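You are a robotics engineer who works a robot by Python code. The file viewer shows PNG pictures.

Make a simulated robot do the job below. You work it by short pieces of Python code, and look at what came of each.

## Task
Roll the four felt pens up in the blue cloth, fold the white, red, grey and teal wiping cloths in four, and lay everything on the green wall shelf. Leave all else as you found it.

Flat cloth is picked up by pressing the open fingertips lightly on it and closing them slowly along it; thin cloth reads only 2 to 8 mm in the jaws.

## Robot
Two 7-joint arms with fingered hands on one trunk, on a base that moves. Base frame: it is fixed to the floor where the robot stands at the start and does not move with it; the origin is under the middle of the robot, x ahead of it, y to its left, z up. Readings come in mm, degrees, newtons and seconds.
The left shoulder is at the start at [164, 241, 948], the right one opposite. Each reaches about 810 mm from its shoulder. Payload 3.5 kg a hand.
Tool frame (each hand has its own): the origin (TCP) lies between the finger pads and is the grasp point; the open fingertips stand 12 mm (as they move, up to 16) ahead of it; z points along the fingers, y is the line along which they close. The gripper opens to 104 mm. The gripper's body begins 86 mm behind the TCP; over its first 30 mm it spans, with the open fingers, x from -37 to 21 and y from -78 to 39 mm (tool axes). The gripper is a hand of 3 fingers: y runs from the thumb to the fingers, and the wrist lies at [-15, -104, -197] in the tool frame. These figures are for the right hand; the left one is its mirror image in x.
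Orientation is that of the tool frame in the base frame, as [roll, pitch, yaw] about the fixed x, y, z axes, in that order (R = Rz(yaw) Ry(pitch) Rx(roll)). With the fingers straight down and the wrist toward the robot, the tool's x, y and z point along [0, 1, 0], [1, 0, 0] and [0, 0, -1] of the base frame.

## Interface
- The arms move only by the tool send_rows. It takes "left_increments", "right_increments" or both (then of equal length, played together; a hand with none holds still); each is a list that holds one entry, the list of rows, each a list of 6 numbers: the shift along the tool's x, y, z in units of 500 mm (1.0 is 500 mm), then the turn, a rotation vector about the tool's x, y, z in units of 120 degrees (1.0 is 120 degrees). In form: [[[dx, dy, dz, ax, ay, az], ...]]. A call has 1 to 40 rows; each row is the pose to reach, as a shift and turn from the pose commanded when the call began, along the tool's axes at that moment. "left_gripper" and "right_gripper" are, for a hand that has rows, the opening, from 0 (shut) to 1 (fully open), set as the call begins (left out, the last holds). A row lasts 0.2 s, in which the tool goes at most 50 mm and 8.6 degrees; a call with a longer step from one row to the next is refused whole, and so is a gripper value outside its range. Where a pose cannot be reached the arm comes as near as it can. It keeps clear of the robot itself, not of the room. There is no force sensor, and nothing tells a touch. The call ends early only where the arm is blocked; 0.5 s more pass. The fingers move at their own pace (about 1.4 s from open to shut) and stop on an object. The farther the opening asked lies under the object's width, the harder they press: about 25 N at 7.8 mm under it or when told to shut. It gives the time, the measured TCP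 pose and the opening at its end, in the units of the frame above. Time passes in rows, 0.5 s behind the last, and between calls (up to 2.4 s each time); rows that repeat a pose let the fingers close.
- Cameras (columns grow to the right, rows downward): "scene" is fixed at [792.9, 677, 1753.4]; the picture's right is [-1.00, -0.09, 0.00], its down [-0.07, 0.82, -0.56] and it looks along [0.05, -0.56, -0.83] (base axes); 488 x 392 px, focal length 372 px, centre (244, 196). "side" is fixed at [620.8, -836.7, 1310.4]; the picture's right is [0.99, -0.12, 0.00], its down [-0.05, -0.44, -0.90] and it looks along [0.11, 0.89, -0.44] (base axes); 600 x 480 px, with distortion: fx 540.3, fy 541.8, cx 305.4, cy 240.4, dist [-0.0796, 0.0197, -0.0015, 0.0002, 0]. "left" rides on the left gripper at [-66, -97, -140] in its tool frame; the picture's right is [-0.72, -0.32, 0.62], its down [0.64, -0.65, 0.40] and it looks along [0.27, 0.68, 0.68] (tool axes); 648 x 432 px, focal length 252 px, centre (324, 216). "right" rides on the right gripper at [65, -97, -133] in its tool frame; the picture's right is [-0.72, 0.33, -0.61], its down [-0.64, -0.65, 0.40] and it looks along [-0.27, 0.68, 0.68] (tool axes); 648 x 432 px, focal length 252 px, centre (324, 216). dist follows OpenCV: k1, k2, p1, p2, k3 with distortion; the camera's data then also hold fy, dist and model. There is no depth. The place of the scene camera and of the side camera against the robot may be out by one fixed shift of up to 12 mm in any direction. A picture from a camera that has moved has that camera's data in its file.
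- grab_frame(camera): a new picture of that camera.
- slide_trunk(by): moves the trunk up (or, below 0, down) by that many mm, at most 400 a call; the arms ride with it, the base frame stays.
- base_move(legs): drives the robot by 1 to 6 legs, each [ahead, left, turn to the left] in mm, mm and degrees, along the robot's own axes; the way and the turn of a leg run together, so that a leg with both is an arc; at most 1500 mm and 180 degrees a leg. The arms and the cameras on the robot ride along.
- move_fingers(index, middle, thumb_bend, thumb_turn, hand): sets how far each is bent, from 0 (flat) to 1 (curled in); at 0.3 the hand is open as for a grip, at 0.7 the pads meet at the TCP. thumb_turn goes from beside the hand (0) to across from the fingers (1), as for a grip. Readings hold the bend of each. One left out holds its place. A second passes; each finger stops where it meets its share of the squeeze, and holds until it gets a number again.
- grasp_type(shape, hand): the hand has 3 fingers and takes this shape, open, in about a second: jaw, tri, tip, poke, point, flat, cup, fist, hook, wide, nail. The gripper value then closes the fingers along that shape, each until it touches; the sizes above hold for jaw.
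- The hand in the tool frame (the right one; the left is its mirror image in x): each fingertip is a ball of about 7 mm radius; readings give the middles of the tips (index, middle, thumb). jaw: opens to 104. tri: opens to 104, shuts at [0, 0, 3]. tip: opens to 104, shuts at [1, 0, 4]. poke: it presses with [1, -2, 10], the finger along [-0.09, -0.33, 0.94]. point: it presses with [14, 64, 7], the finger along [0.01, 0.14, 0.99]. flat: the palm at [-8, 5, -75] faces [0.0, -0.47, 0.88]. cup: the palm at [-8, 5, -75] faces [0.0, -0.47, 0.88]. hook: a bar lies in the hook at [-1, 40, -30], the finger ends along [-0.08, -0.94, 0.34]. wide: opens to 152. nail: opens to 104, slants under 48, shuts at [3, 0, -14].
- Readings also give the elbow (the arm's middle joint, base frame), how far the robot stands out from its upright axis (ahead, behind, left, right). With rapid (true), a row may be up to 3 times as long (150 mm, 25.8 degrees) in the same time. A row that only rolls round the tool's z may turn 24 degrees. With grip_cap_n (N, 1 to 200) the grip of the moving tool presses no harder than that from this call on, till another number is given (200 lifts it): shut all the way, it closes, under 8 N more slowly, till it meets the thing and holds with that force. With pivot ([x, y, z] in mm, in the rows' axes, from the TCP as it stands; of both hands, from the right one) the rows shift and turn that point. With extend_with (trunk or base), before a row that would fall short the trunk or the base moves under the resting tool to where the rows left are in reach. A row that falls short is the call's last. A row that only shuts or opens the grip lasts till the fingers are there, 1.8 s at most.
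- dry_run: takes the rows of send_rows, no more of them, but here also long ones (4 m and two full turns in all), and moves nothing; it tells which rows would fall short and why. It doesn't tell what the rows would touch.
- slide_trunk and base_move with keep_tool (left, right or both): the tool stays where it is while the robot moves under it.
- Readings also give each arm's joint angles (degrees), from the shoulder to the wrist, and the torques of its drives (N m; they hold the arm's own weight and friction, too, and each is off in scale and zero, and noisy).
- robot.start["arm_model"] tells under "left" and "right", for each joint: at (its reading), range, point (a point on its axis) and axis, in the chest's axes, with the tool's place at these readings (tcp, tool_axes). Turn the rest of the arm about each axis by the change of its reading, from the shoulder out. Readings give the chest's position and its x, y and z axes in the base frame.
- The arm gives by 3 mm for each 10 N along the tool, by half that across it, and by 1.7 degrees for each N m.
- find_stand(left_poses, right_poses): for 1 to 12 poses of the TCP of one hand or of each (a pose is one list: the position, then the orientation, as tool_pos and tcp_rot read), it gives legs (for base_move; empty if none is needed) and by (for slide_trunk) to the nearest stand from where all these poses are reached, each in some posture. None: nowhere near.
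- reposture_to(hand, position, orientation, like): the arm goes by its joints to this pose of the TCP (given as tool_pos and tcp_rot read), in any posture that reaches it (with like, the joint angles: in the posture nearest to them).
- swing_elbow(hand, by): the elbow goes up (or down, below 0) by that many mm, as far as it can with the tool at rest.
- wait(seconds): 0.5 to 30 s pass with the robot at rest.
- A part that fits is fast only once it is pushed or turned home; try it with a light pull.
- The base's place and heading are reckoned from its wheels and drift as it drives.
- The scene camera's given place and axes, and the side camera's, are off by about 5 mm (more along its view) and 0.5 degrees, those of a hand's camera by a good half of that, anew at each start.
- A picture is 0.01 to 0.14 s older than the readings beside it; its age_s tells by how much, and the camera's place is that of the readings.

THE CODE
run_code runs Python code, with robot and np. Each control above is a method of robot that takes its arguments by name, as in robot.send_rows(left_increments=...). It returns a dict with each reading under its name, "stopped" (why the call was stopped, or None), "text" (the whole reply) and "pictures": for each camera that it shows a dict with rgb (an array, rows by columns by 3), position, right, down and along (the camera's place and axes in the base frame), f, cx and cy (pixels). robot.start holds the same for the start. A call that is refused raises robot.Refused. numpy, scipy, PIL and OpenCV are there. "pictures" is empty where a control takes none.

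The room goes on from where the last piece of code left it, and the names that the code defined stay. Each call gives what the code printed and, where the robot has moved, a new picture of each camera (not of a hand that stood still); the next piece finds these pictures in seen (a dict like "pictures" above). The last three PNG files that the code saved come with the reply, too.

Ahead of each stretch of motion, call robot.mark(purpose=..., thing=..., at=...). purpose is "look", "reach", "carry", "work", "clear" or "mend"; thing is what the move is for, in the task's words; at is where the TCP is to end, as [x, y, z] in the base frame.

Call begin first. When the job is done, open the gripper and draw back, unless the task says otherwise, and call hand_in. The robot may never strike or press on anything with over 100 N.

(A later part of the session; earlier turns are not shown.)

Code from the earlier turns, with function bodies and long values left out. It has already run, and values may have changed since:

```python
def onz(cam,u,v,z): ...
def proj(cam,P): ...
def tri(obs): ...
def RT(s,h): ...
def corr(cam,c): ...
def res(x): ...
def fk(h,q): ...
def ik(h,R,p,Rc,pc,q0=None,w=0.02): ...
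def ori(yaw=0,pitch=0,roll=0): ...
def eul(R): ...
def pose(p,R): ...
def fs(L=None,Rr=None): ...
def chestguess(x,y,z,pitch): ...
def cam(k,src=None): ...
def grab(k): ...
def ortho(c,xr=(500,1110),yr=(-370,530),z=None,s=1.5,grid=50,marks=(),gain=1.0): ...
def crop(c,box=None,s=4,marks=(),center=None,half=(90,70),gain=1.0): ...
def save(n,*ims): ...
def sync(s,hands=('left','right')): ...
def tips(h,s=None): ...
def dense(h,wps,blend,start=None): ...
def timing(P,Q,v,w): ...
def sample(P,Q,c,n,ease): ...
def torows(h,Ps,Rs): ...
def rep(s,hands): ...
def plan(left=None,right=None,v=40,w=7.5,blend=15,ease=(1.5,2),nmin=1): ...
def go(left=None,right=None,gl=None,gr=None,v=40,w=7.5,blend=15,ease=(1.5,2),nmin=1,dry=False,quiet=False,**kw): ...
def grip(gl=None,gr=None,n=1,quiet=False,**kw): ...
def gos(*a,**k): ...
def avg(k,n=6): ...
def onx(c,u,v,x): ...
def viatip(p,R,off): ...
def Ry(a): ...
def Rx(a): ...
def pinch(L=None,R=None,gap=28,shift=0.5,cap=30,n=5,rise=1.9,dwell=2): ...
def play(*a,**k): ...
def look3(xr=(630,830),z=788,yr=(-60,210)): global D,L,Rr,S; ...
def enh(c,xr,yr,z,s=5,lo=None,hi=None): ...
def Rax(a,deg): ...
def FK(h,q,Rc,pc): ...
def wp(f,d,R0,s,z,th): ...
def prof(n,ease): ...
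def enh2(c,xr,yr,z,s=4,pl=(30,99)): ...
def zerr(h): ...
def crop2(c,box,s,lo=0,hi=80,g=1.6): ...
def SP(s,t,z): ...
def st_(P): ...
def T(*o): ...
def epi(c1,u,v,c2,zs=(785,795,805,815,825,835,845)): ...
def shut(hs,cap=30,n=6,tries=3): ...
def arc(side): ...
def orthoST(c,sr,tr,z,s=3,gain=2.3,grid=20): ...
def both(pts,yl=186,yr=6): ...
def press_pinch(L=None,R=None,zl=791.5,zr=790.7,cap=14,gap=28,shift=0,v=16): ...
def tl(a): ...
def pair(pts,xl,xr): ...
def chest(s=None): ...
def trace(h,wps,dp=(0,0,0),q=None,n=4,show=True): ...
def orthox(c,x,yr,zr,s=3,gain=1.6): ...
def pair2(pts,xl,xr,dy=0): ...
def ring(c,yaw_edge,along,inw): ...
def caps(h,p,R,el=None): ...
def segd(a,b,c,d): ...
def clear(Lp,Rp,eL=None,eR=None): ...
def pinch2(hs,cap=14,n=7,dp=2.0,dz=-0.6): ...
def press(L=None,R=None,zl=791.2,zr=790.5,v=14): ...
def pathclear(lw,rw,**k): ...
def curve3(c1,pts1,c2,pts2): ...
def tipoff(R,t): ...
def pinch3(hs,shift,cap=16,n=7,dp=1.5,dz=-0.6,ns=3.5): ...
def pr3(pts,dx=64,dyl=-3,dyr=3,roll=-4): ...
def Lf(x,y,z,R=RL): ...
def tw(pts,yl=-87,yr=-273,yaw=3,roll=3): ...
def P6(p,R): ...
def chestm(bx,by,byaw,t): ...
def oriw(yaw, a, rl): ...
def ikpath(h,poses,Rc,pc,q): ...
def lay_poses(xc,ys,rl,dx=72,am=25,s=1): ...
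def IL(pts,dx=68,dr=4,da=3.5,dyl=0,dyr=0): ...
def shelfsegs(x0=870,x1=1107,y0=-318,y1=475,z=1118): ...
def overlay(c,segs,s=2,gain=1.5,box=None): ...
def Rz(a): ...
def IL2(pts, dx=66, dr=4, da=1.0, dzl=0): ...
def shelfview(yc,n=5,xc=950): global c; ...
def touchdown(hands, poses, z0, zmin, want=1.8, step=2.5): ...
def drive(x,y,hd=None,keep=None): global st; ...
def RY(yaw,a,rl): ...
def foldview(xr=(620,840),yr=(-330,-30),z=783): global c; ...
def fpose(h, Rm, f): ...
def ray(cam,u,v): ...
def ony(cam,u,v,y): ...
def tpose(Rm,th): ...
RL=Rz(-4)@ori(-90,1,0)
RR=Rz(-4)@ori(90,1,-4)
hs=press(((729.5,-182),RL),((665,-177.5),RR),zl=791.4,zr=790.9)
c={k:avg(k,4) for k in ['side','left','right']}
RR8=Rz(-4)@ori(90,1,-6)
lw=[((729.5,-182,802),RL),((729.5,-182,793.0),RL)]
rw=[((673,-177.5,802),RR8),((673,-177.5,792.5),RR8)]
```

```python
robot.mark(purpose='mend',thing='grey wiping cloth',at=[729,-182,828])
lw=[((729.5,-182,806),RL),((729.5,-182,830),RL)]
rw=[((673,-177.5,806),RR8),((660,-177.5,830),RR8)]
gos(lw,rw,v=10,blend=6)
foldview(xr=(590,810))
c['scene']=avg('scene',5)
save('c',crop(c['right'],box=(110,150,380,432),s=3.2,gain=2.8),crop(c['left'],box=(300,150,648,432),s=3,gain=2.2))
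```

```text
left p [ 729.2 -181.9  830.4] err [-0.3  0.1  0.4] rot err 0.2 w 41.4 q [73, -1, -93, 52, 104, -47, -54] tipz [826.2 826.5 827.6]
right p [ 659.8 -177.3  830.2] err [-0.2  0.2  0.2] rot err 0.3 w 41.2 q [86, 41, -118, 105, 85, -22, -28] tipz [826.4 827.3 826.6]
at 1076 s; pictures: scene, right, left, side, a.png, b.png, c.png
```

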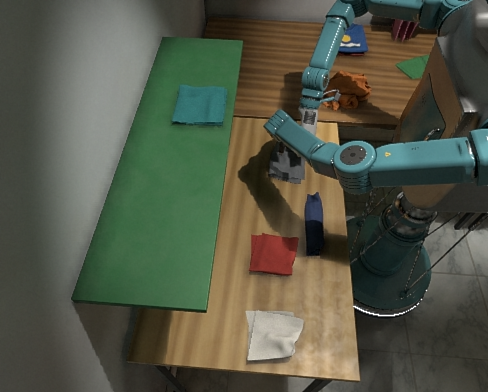

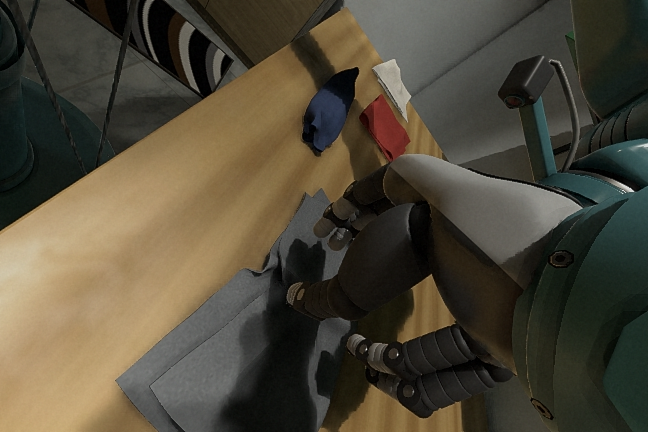

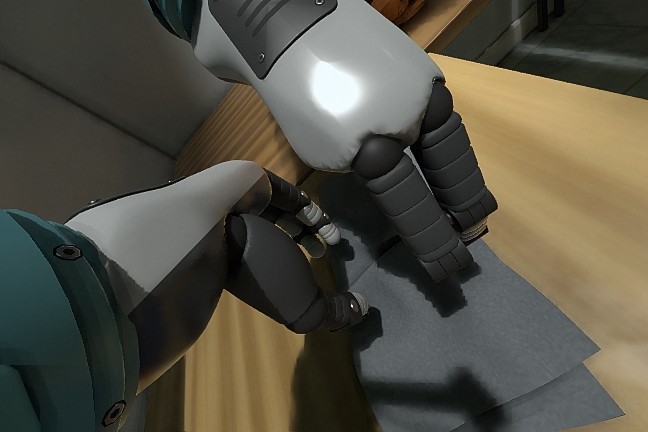

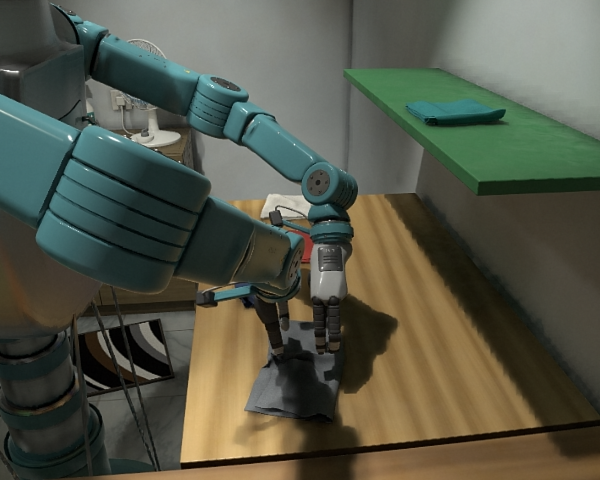

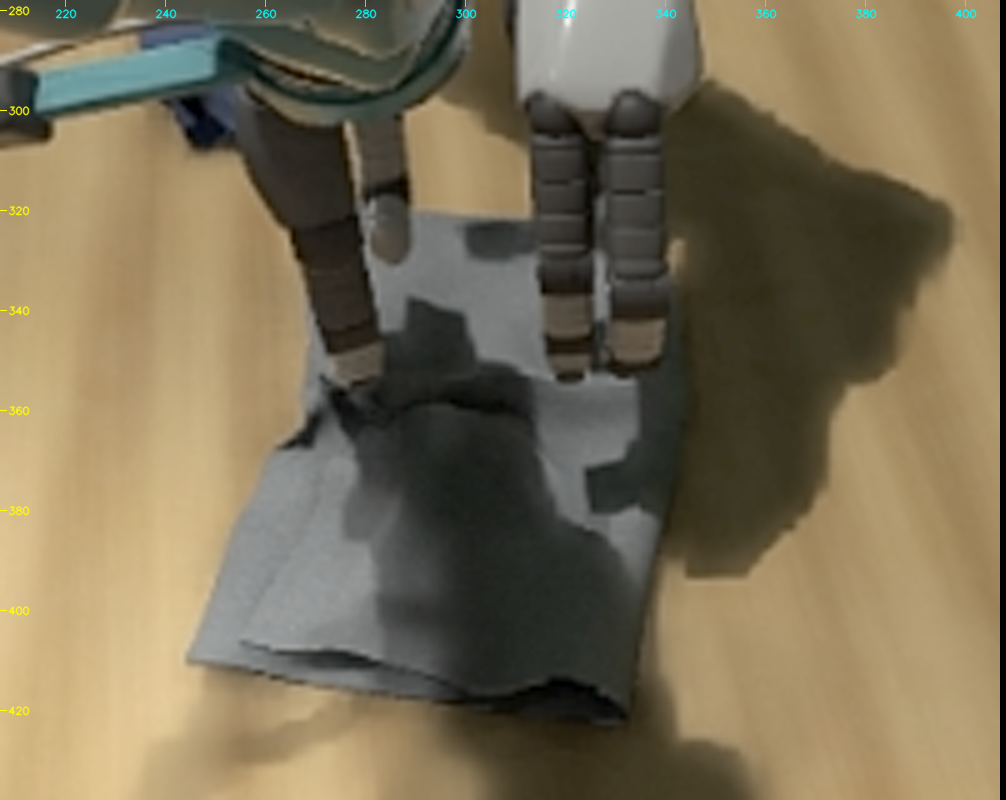

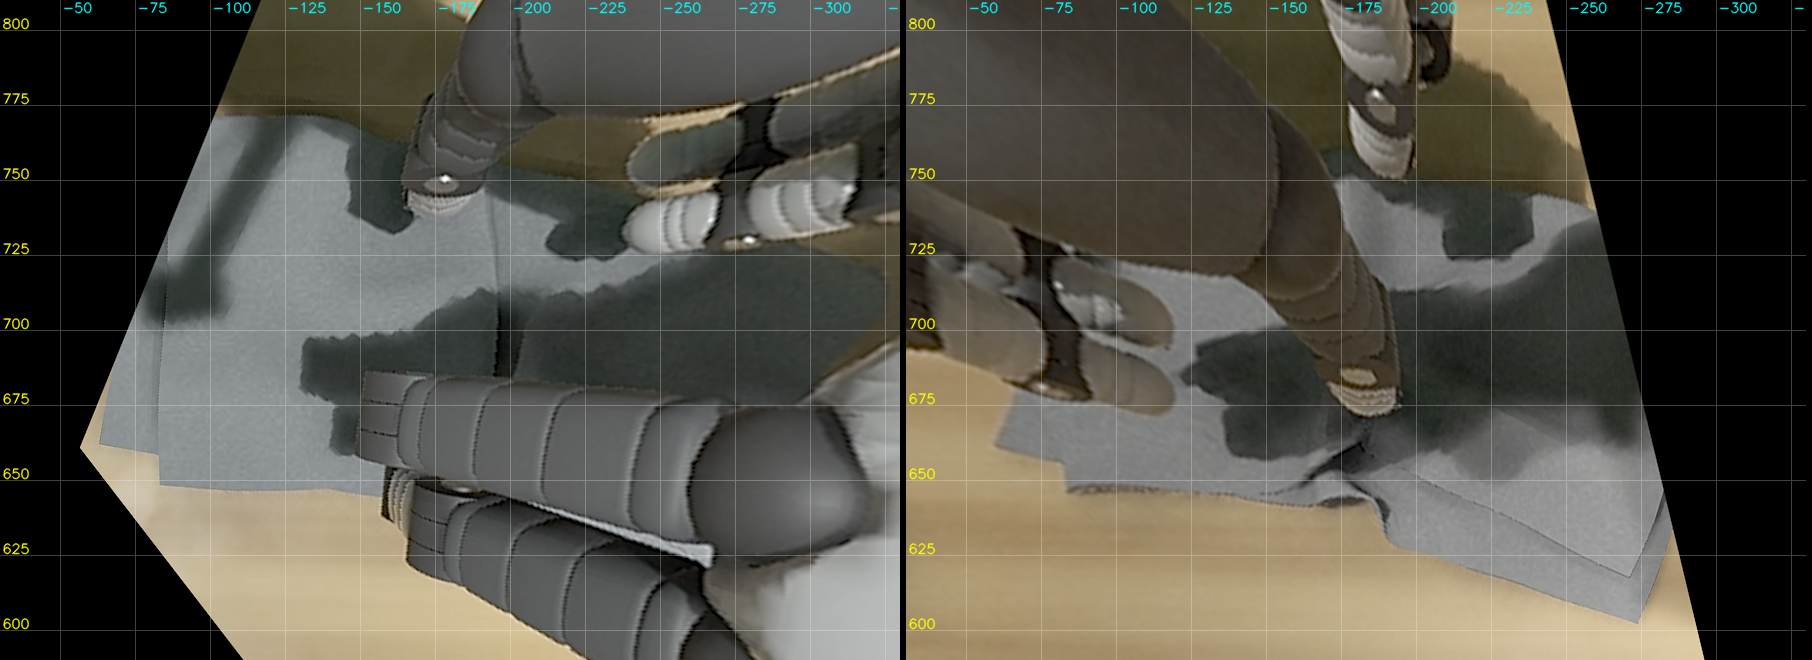

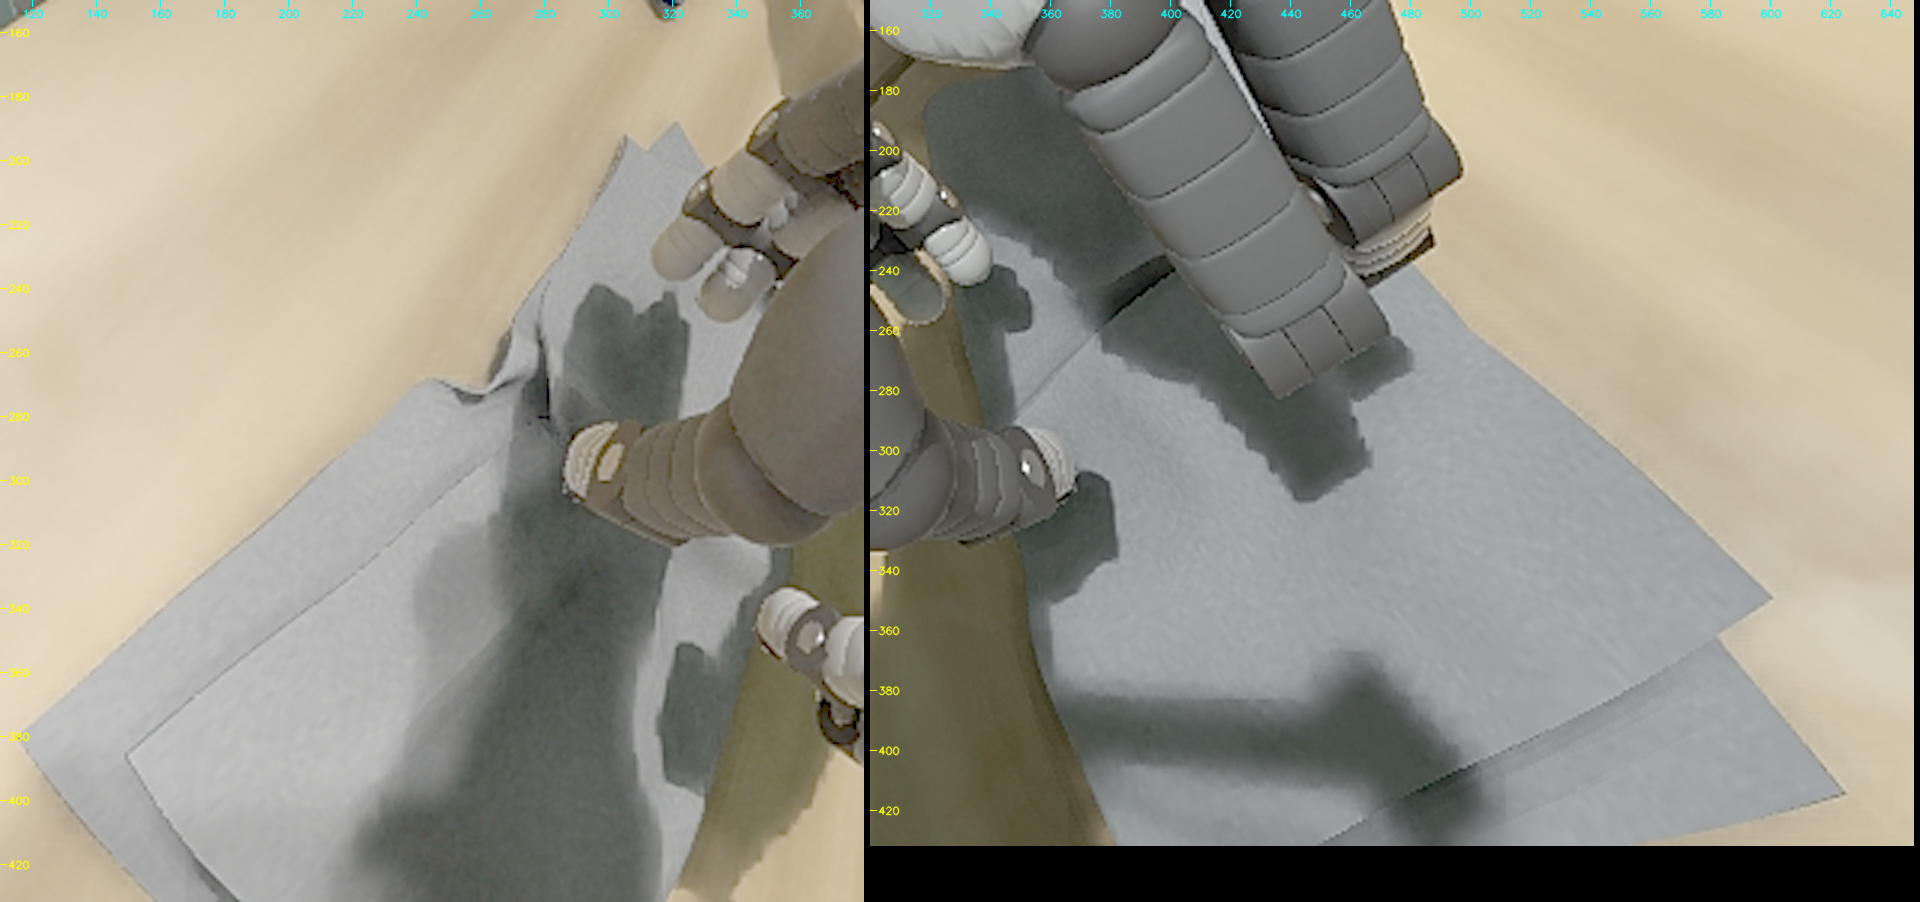

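```python
save('a',ortho(c['scene'],(590,810),(-330,-30),z=783,s=3,gain=1.6,grid=25),ortho(c['side'],(590,810),(-330,-30),z=783,s=3,gain=1.6,grid=25))
save('b',ortho(c['right'],(610,700),(-225,-135),z=784,s=10,gain=2.6,grid=10))
```

```text
at 1076 s; pictures: a.png, b.png
```

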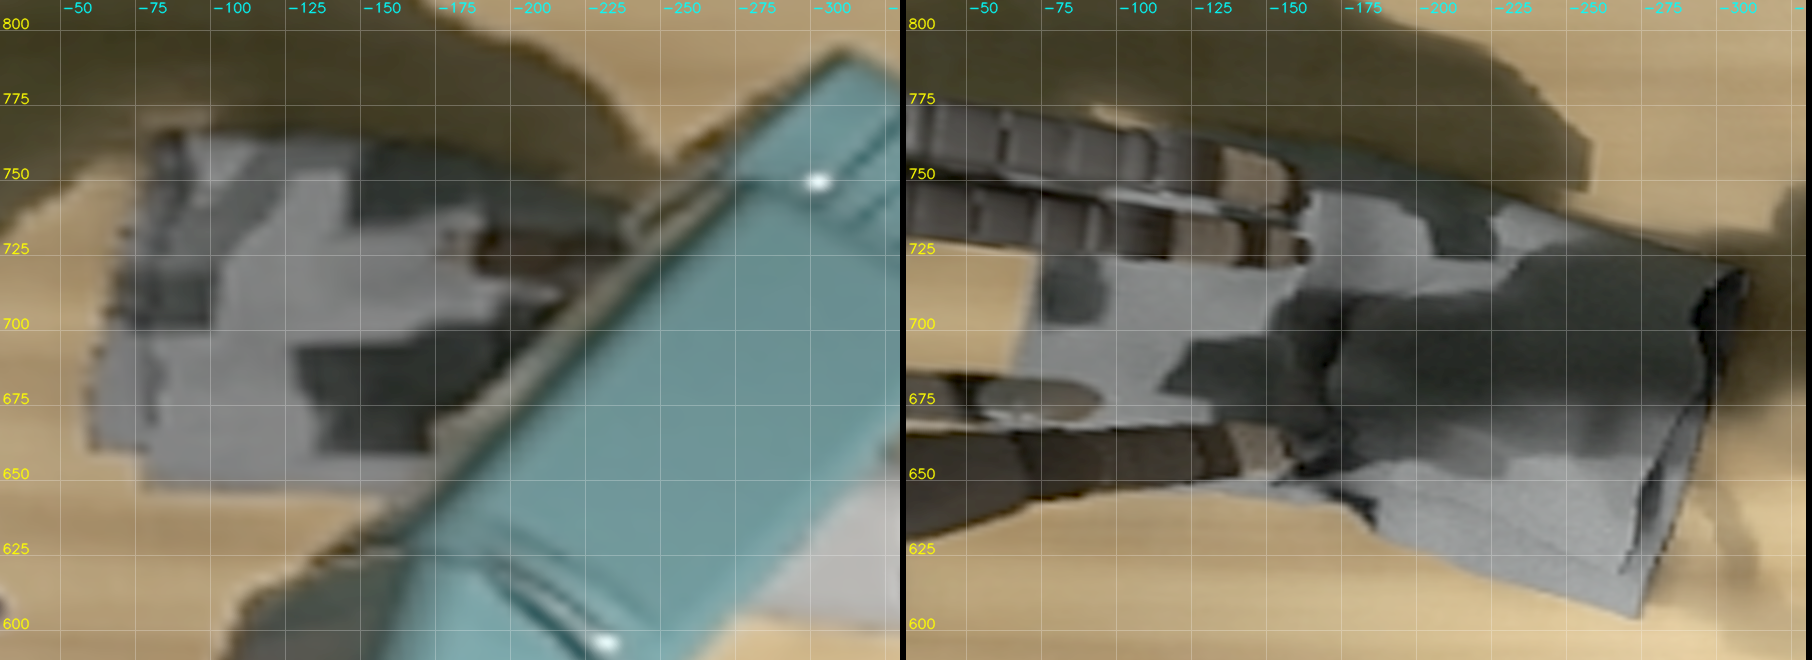

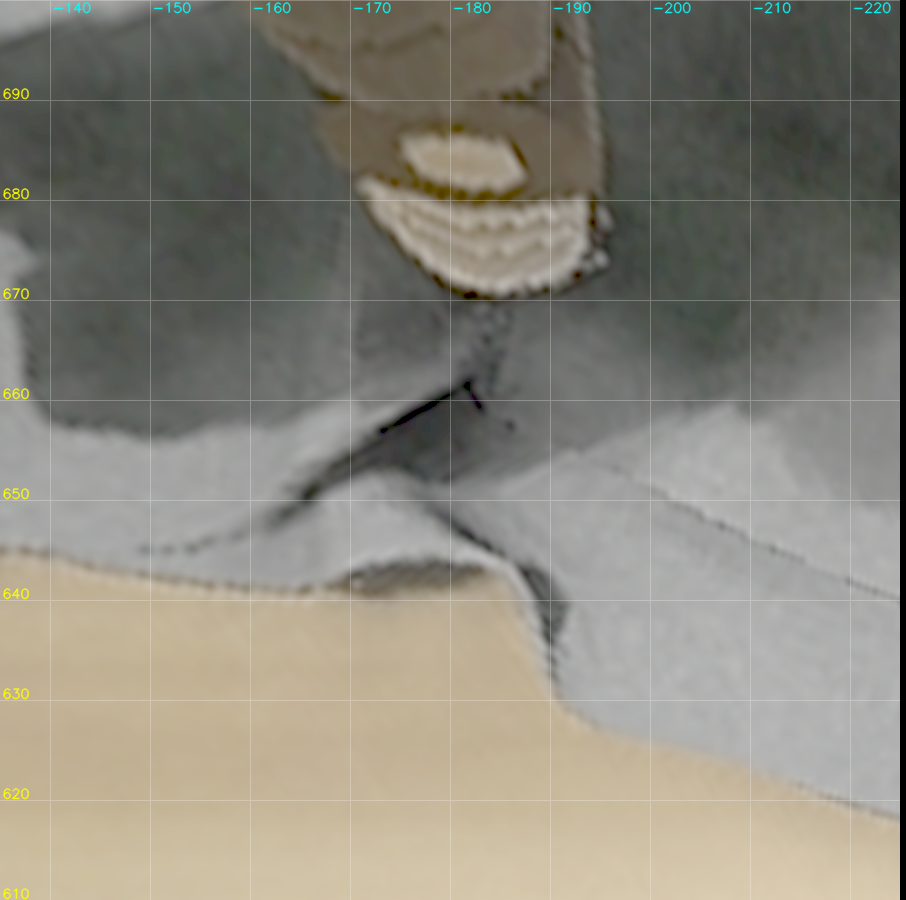

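```python
robot.mark(purpose='mend',thing='grey wiping cloth',at=[672,-112,792])
RLa=Rz(2)@ori(-90,1,0);RRa=Rz(-12)@ori(90,1,0)
lw=[((705,-125,832),RL),((672,-112,815),RLa),((672,-112,799),RLa)]
rw=[((657,-225,832),RR8),((654,-238,815),RRa),((654,-238,799),RRa)]
print(pathclear(lw,rw,v=14))
gos(lw,rw,gl=18,gr=18,v=14,w=6,blend=10,ease=(1.5,3))
go([((672,-112,792.0),RLa)],[((654,-238,790.2),RRa)],v=4,ease=(1,2))
print([round(zerr(h),1) for h in ('left','right')],tips('left'),tips('right'))
foldview(xr=(590,810))
```

```text
(-8, 'back', 'back', 5)
left p [ 671.6 -112.4  799.8] err [-0.4 -0.4  0.8] rot err 0.1 w 17.4 q [72, 18, -102, 82, 88, -33, -30] tipz [796.  795.3 796.7]
right p [ 654.1 -237.3  799.7] err [0.1 0.7 0.7] rot err 0.3 w 17.1 q [80, 49, -115, 100, 100, -23, -43] tipz [796.  795.3 796.9]
left p [ 671.5 -112.1  794.2] err [-0.5 -0.1  2.2] rot err 0.1 w 17.4 q [72, 17, -102, 81, 88, -33, -31] tipz [790.3 789.7 791.1]
right p [ 654.3 -237.   793.1] err [0.3 1.  2.9] rot err 0.5 w 18.5 q [80, 48, -116, 99, 101, -21, -44] tipz [789.2 788.7 790.3]
[np.float64(2.2), np.float64(2.9)] [[ 665.7 -128.4  790.3]
 [ 682.7 -127.8  789.7]
 [ 670.4  -94.8  791.1]] [[ 652.1 -220.1  789.2]
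 [ 668.8 -222.9  788.7]
 [ 650.5 -254.7  790.3]]
at 1079 s; pictures: scene, right, left, side, a.png, b.png
```

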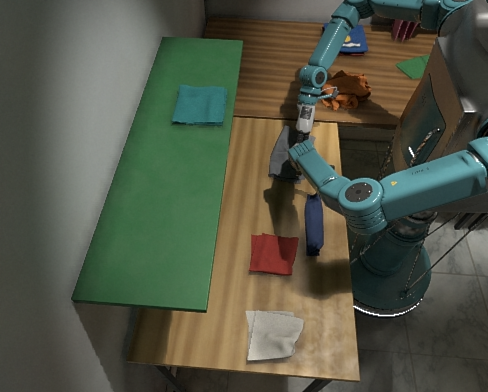

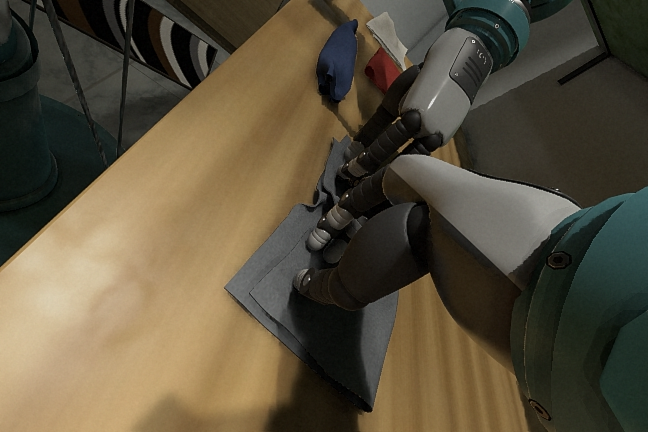

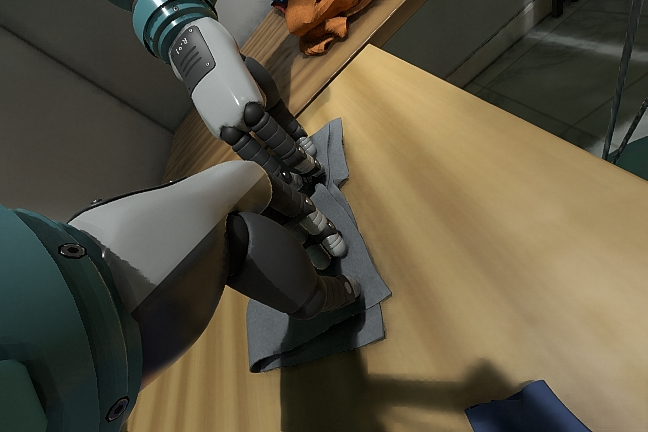

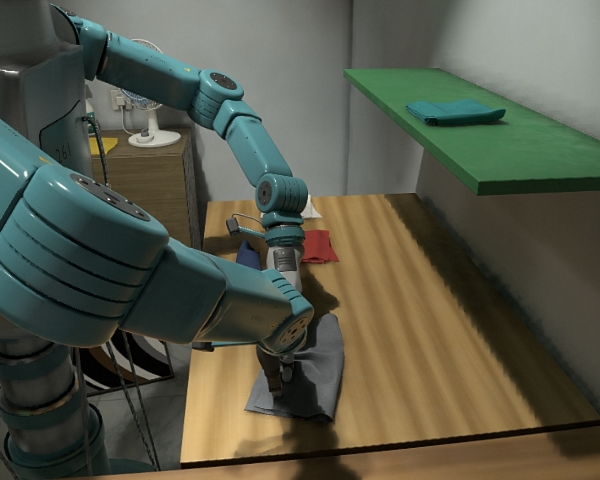

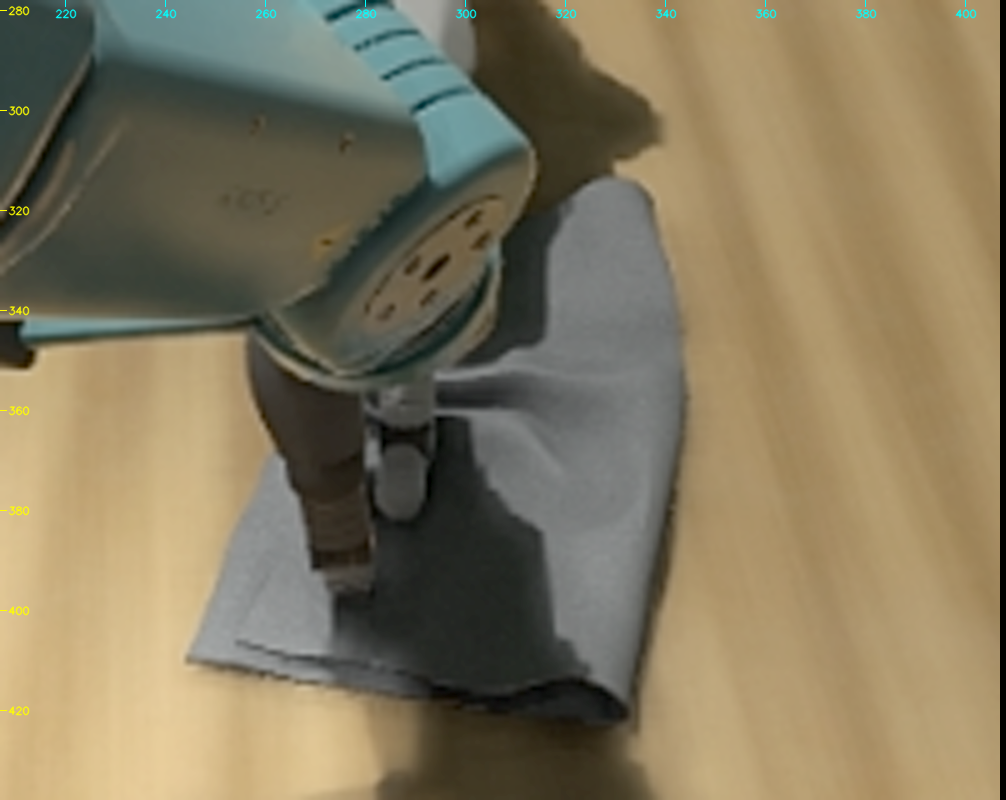

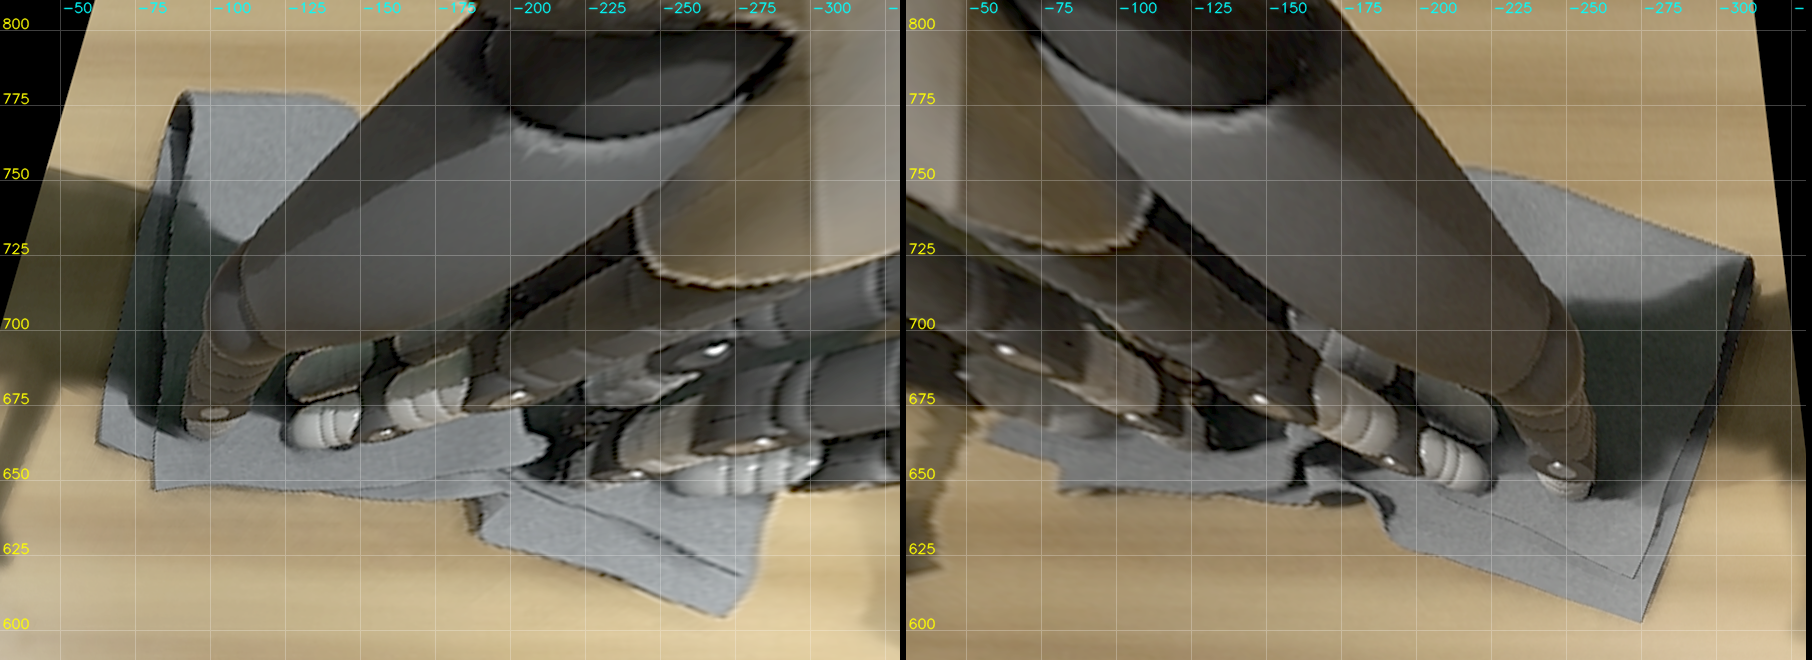

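```python
def goc(lw,rw,minc=6,**k):
    cl=pathclear(lw,rw,v=k.get('v',20))
    print('clear',cl)
    if cl[0]<minc: raise RuntimeError('hands too near')
    return gos(lw,rw,**k)
robot.mark(purpose='mend',thing='grey wiping cloth',at=[680,-90,792.5])
goc([((679,-90,792.6),Rz(-8)@ori(-90,1.5,0))],[((660,-250,790.2),Rz(-5)@ori(90,1.3,0))],v=4,w=3,ease=(1,1))
print([round(zerr(h),1) for h in ('left','right')],tips('left'),tips('right'))
foldview(xr=(590,810))
```

```text
clear (-4, 'f2', 'f2', 0)
Traceback (most recent call last):
  File "code437", line 7, in <module>
    goc([((679,-90,792.6),Rz(-8)@ori(-90,1.5,0))],[((660,-250,790.2),Rz(-5)@ori(90,1.3,0))],v=4,w=3,ease=(1,1))
    ~~~^^^^^^^^^^^^^^^^^^^^^^^^^^^^^^^^^^^^^^^^^^^^^^^^^^^^^^^^^^^^^^^^^^^^^^^^^^^^^^^^^^^^^^^^^^^^^^^^^^^^^^^^
  File "code437", line 4, in goc
    if cl[0]<minc: raise RuntimeError('hands too near')
                   ^^^^^^^^^^^^^^^^^^^^^^^^^^^^^^^^^^^^
RuntimeError: hands too near
at 1079 s; pictures: none, as the robot has not moved
```

```python
goc([((679,-90,792.6),Rz(-8)@ori(-90,1.5,0))],[((660,-250,790.2),Rz(-5)@ori(90,1.3,0))],minc=-5,v=4,w=3,ease=(1,1))
print([round(zerr(h),1) for h in ('left','right')],tips('left'),tips('right'))
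foldview(xr=(590,810))
```

```text
clear (-4, 'f2', 'f2', 0)
left p [678.4 -90.  793.8] err [-0.6  0.   1.2] rot err 0.4 w 12.9 q [69, 19, -96, 75, 101, -42, -55] tipz [789.7 791.1 791.5]
right p [ 660.  -248.2  793.1] err [0.  1.8 2.9] rot err 0.1 w 19.0 q [75, 49, -108, 94, 112, -31, -63] tipz [789.4 788.8 789.1]
[np.float64(1.2), np.float64(2.9)] [[ 671.2 -100.4  789.7]
 [ 687.8 -104.5  791.1]
 [ 679.4  -76.9  791.5]] [[ 655.8 -231.7  789.4]
 [ 672.7 -232.4  788.8]
 [ 659.  -264.1  789.1]]
at 1081 s; pictures: scene, right, left, side, a.png, b.png
```

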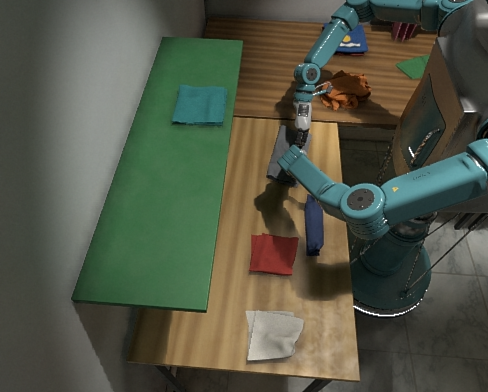

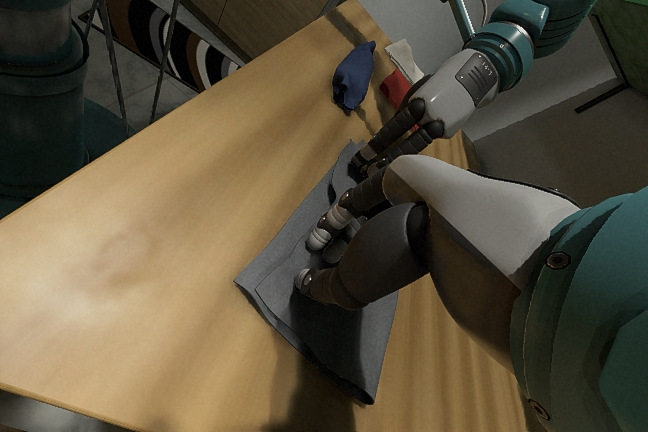

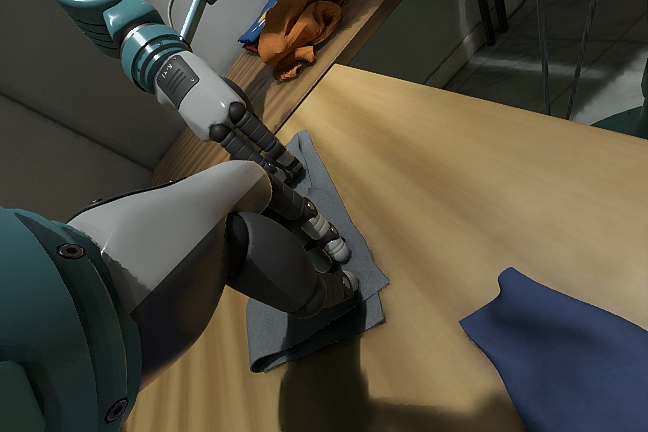

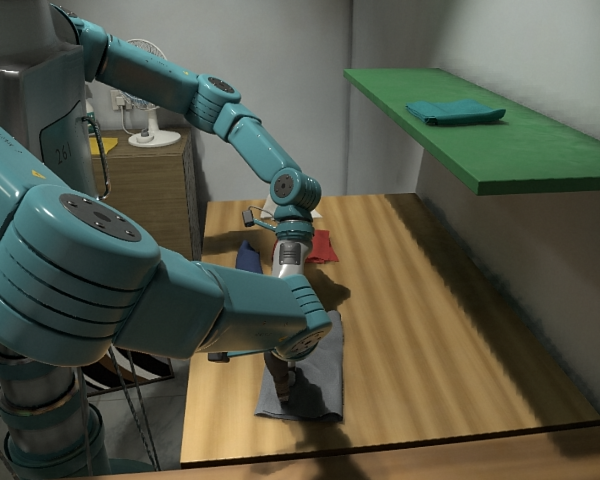

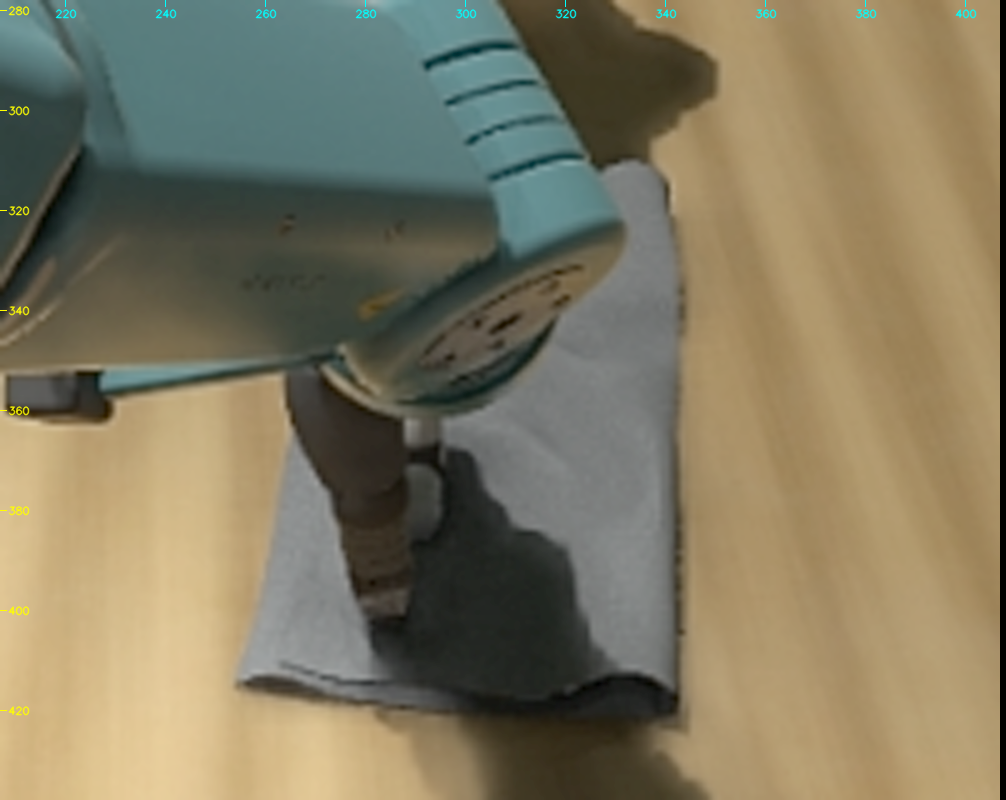

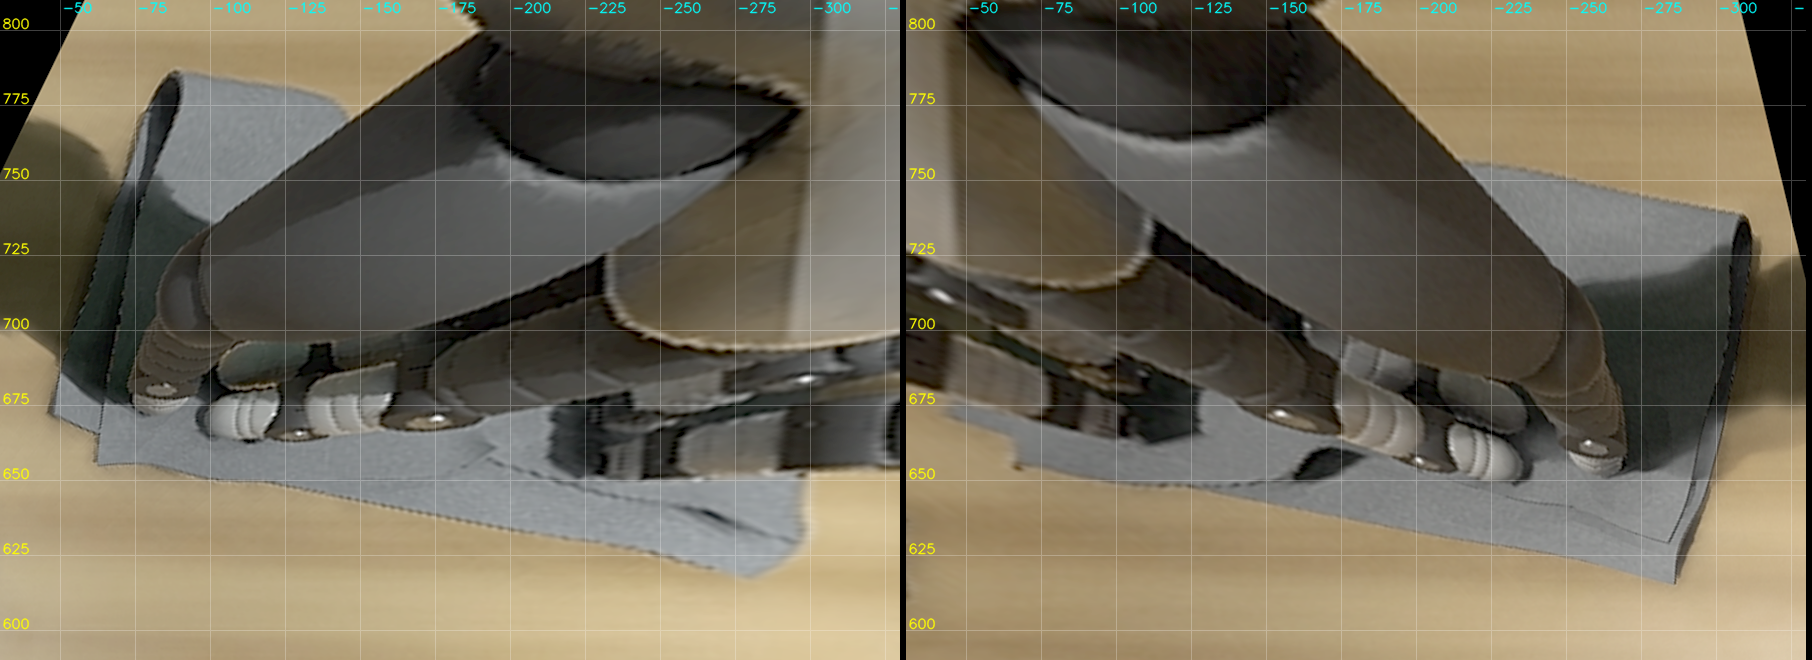

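```python
goc([((691,-72,792.5),Rz(-15)@ori(-90,1.5,0))],[((660,-250,790.0),Rz(-5)@ori(90,1.3,0))],minc=-5,v=4,w=3,ease=(1,1))
print([round(zerr(h),1) for h in ('left','right')],tips('left'),tips('right'))
foldview(xr=(590,810))
```

```text
clear (28, 'f2', 'f2', 0)
left p [690.1 -72.3 794. ] err [-0.9 -0.3  1.5] rot err 0.3 w 11.8 q [68, 18, -93, 69, 106, -50, -69] tipz [789.8 790.8 791.5]
right p [ 660.4 -248.   793.8] err [0.4 2.  3.8] rot err 0.1 w 16.2 q [75, 49, -108, 94, 111, -30, -62] tipz [790.  789.5 789.7]
[np.float64(1.5), np.float64(3.8)] [[681.6 -81.6 789.8]
 [697.9 -86.9 790.8]
 [692.2 -60.9 791.5]] [[ 656.2 -231.5  790. ]
 [ 673.1 -232.3  789.5]
 [ 658.4 -265.1  789.7]]
at 1083 s; pictures: scene, right, left, side, a.png, b.png
```

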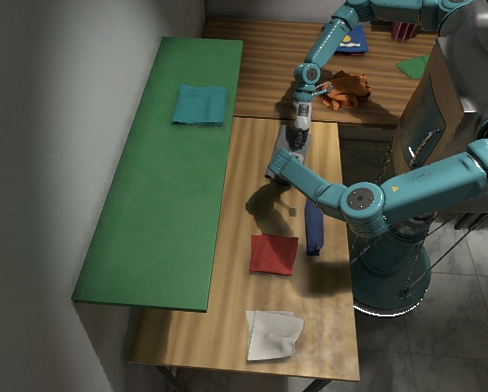

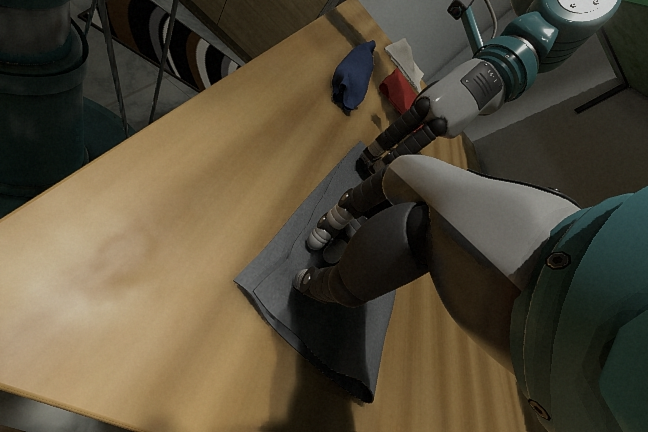

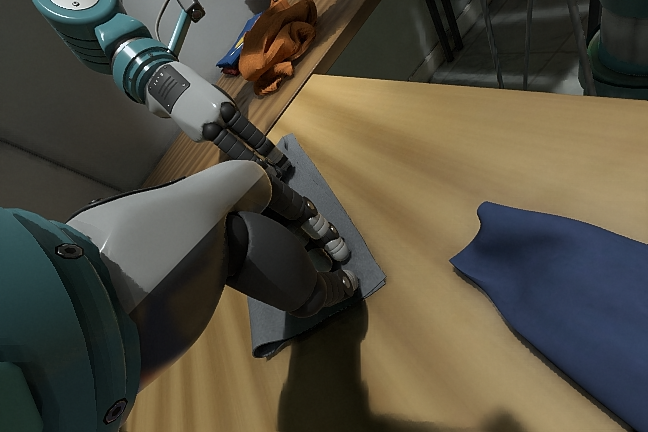

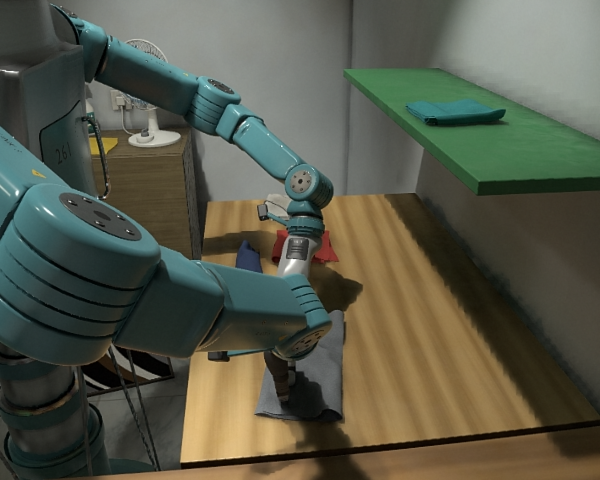

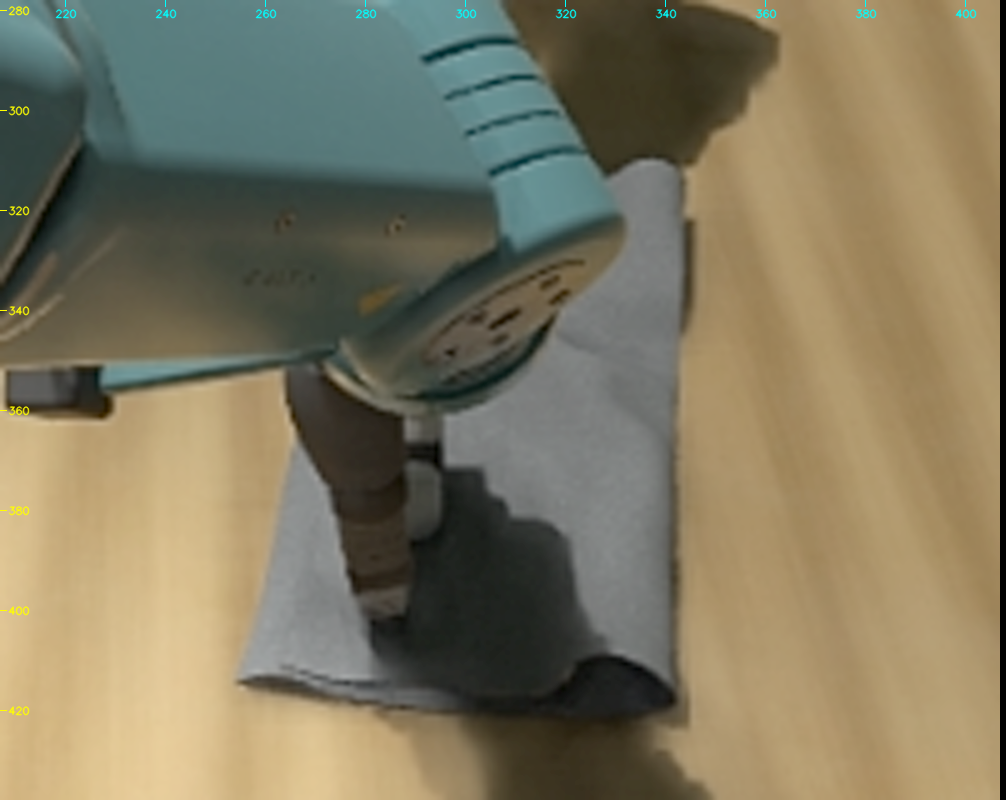

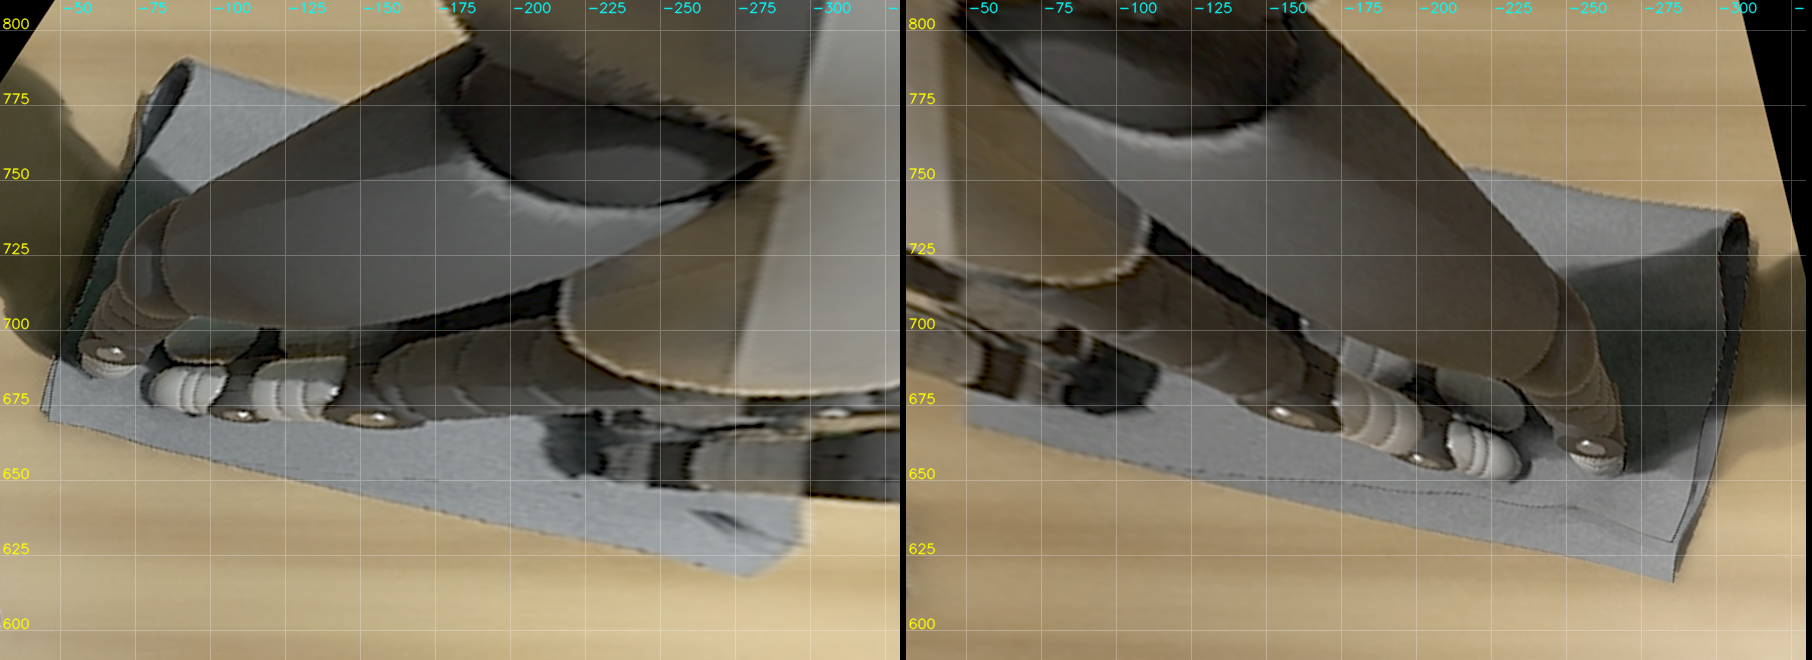

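```python
robot.mark(purpose='work',thing='grey wiping cloth',at=[661.5,-244,791])
goc([((690.3,-75,791.5),Rz(-15)@ori(-90,1.5,0))],[((661.5,-243,790.6),Rz(-5)@ori(90,1.3,0))],v=3,w=3,ease=(1,1))
print([round(zerr(h),1) for h in ('left','right')],tips('left'),tips('right'))
foldview(xr=(590,810))
save('c',crop(c['right'],box=(220,120,400,330),s=4.5,gain=2.6),crop(c['left'],box=(260,120,420,320),s=4.5,gain=2.2))
```

```text
clear (37, 'f2', 'f2', 3)
left p [689.5 -74.4 793.9] err [-0.8  0.6  2.4] rot err 0.3 w 10.9 q [68, 17, -93, 68, 106, -50, -69] tipz [790.  790.  792.7]
right p [ 661.7 -242.5  794. ] err [0.2 0.5 3.4] rot err 0.3 w 17.9 q [75, 48, -109, 94, 110, -30, -61] tipz [790.2 789.6 789.3]
[np.float64(2.4), np.float64(3.4)] [[681.1 -81.3 790. ]
 [696.9 -88.1 790. ]
 [692.3 -60.8 792.7]] [[ 657.5 -226.   790.2]
 [ 674.4 -226.8  789.6]
 [ 660.  -263.1  789.3]]
at 1084 s; pictures: scene, right, side, a.png, b.png, c.png
```

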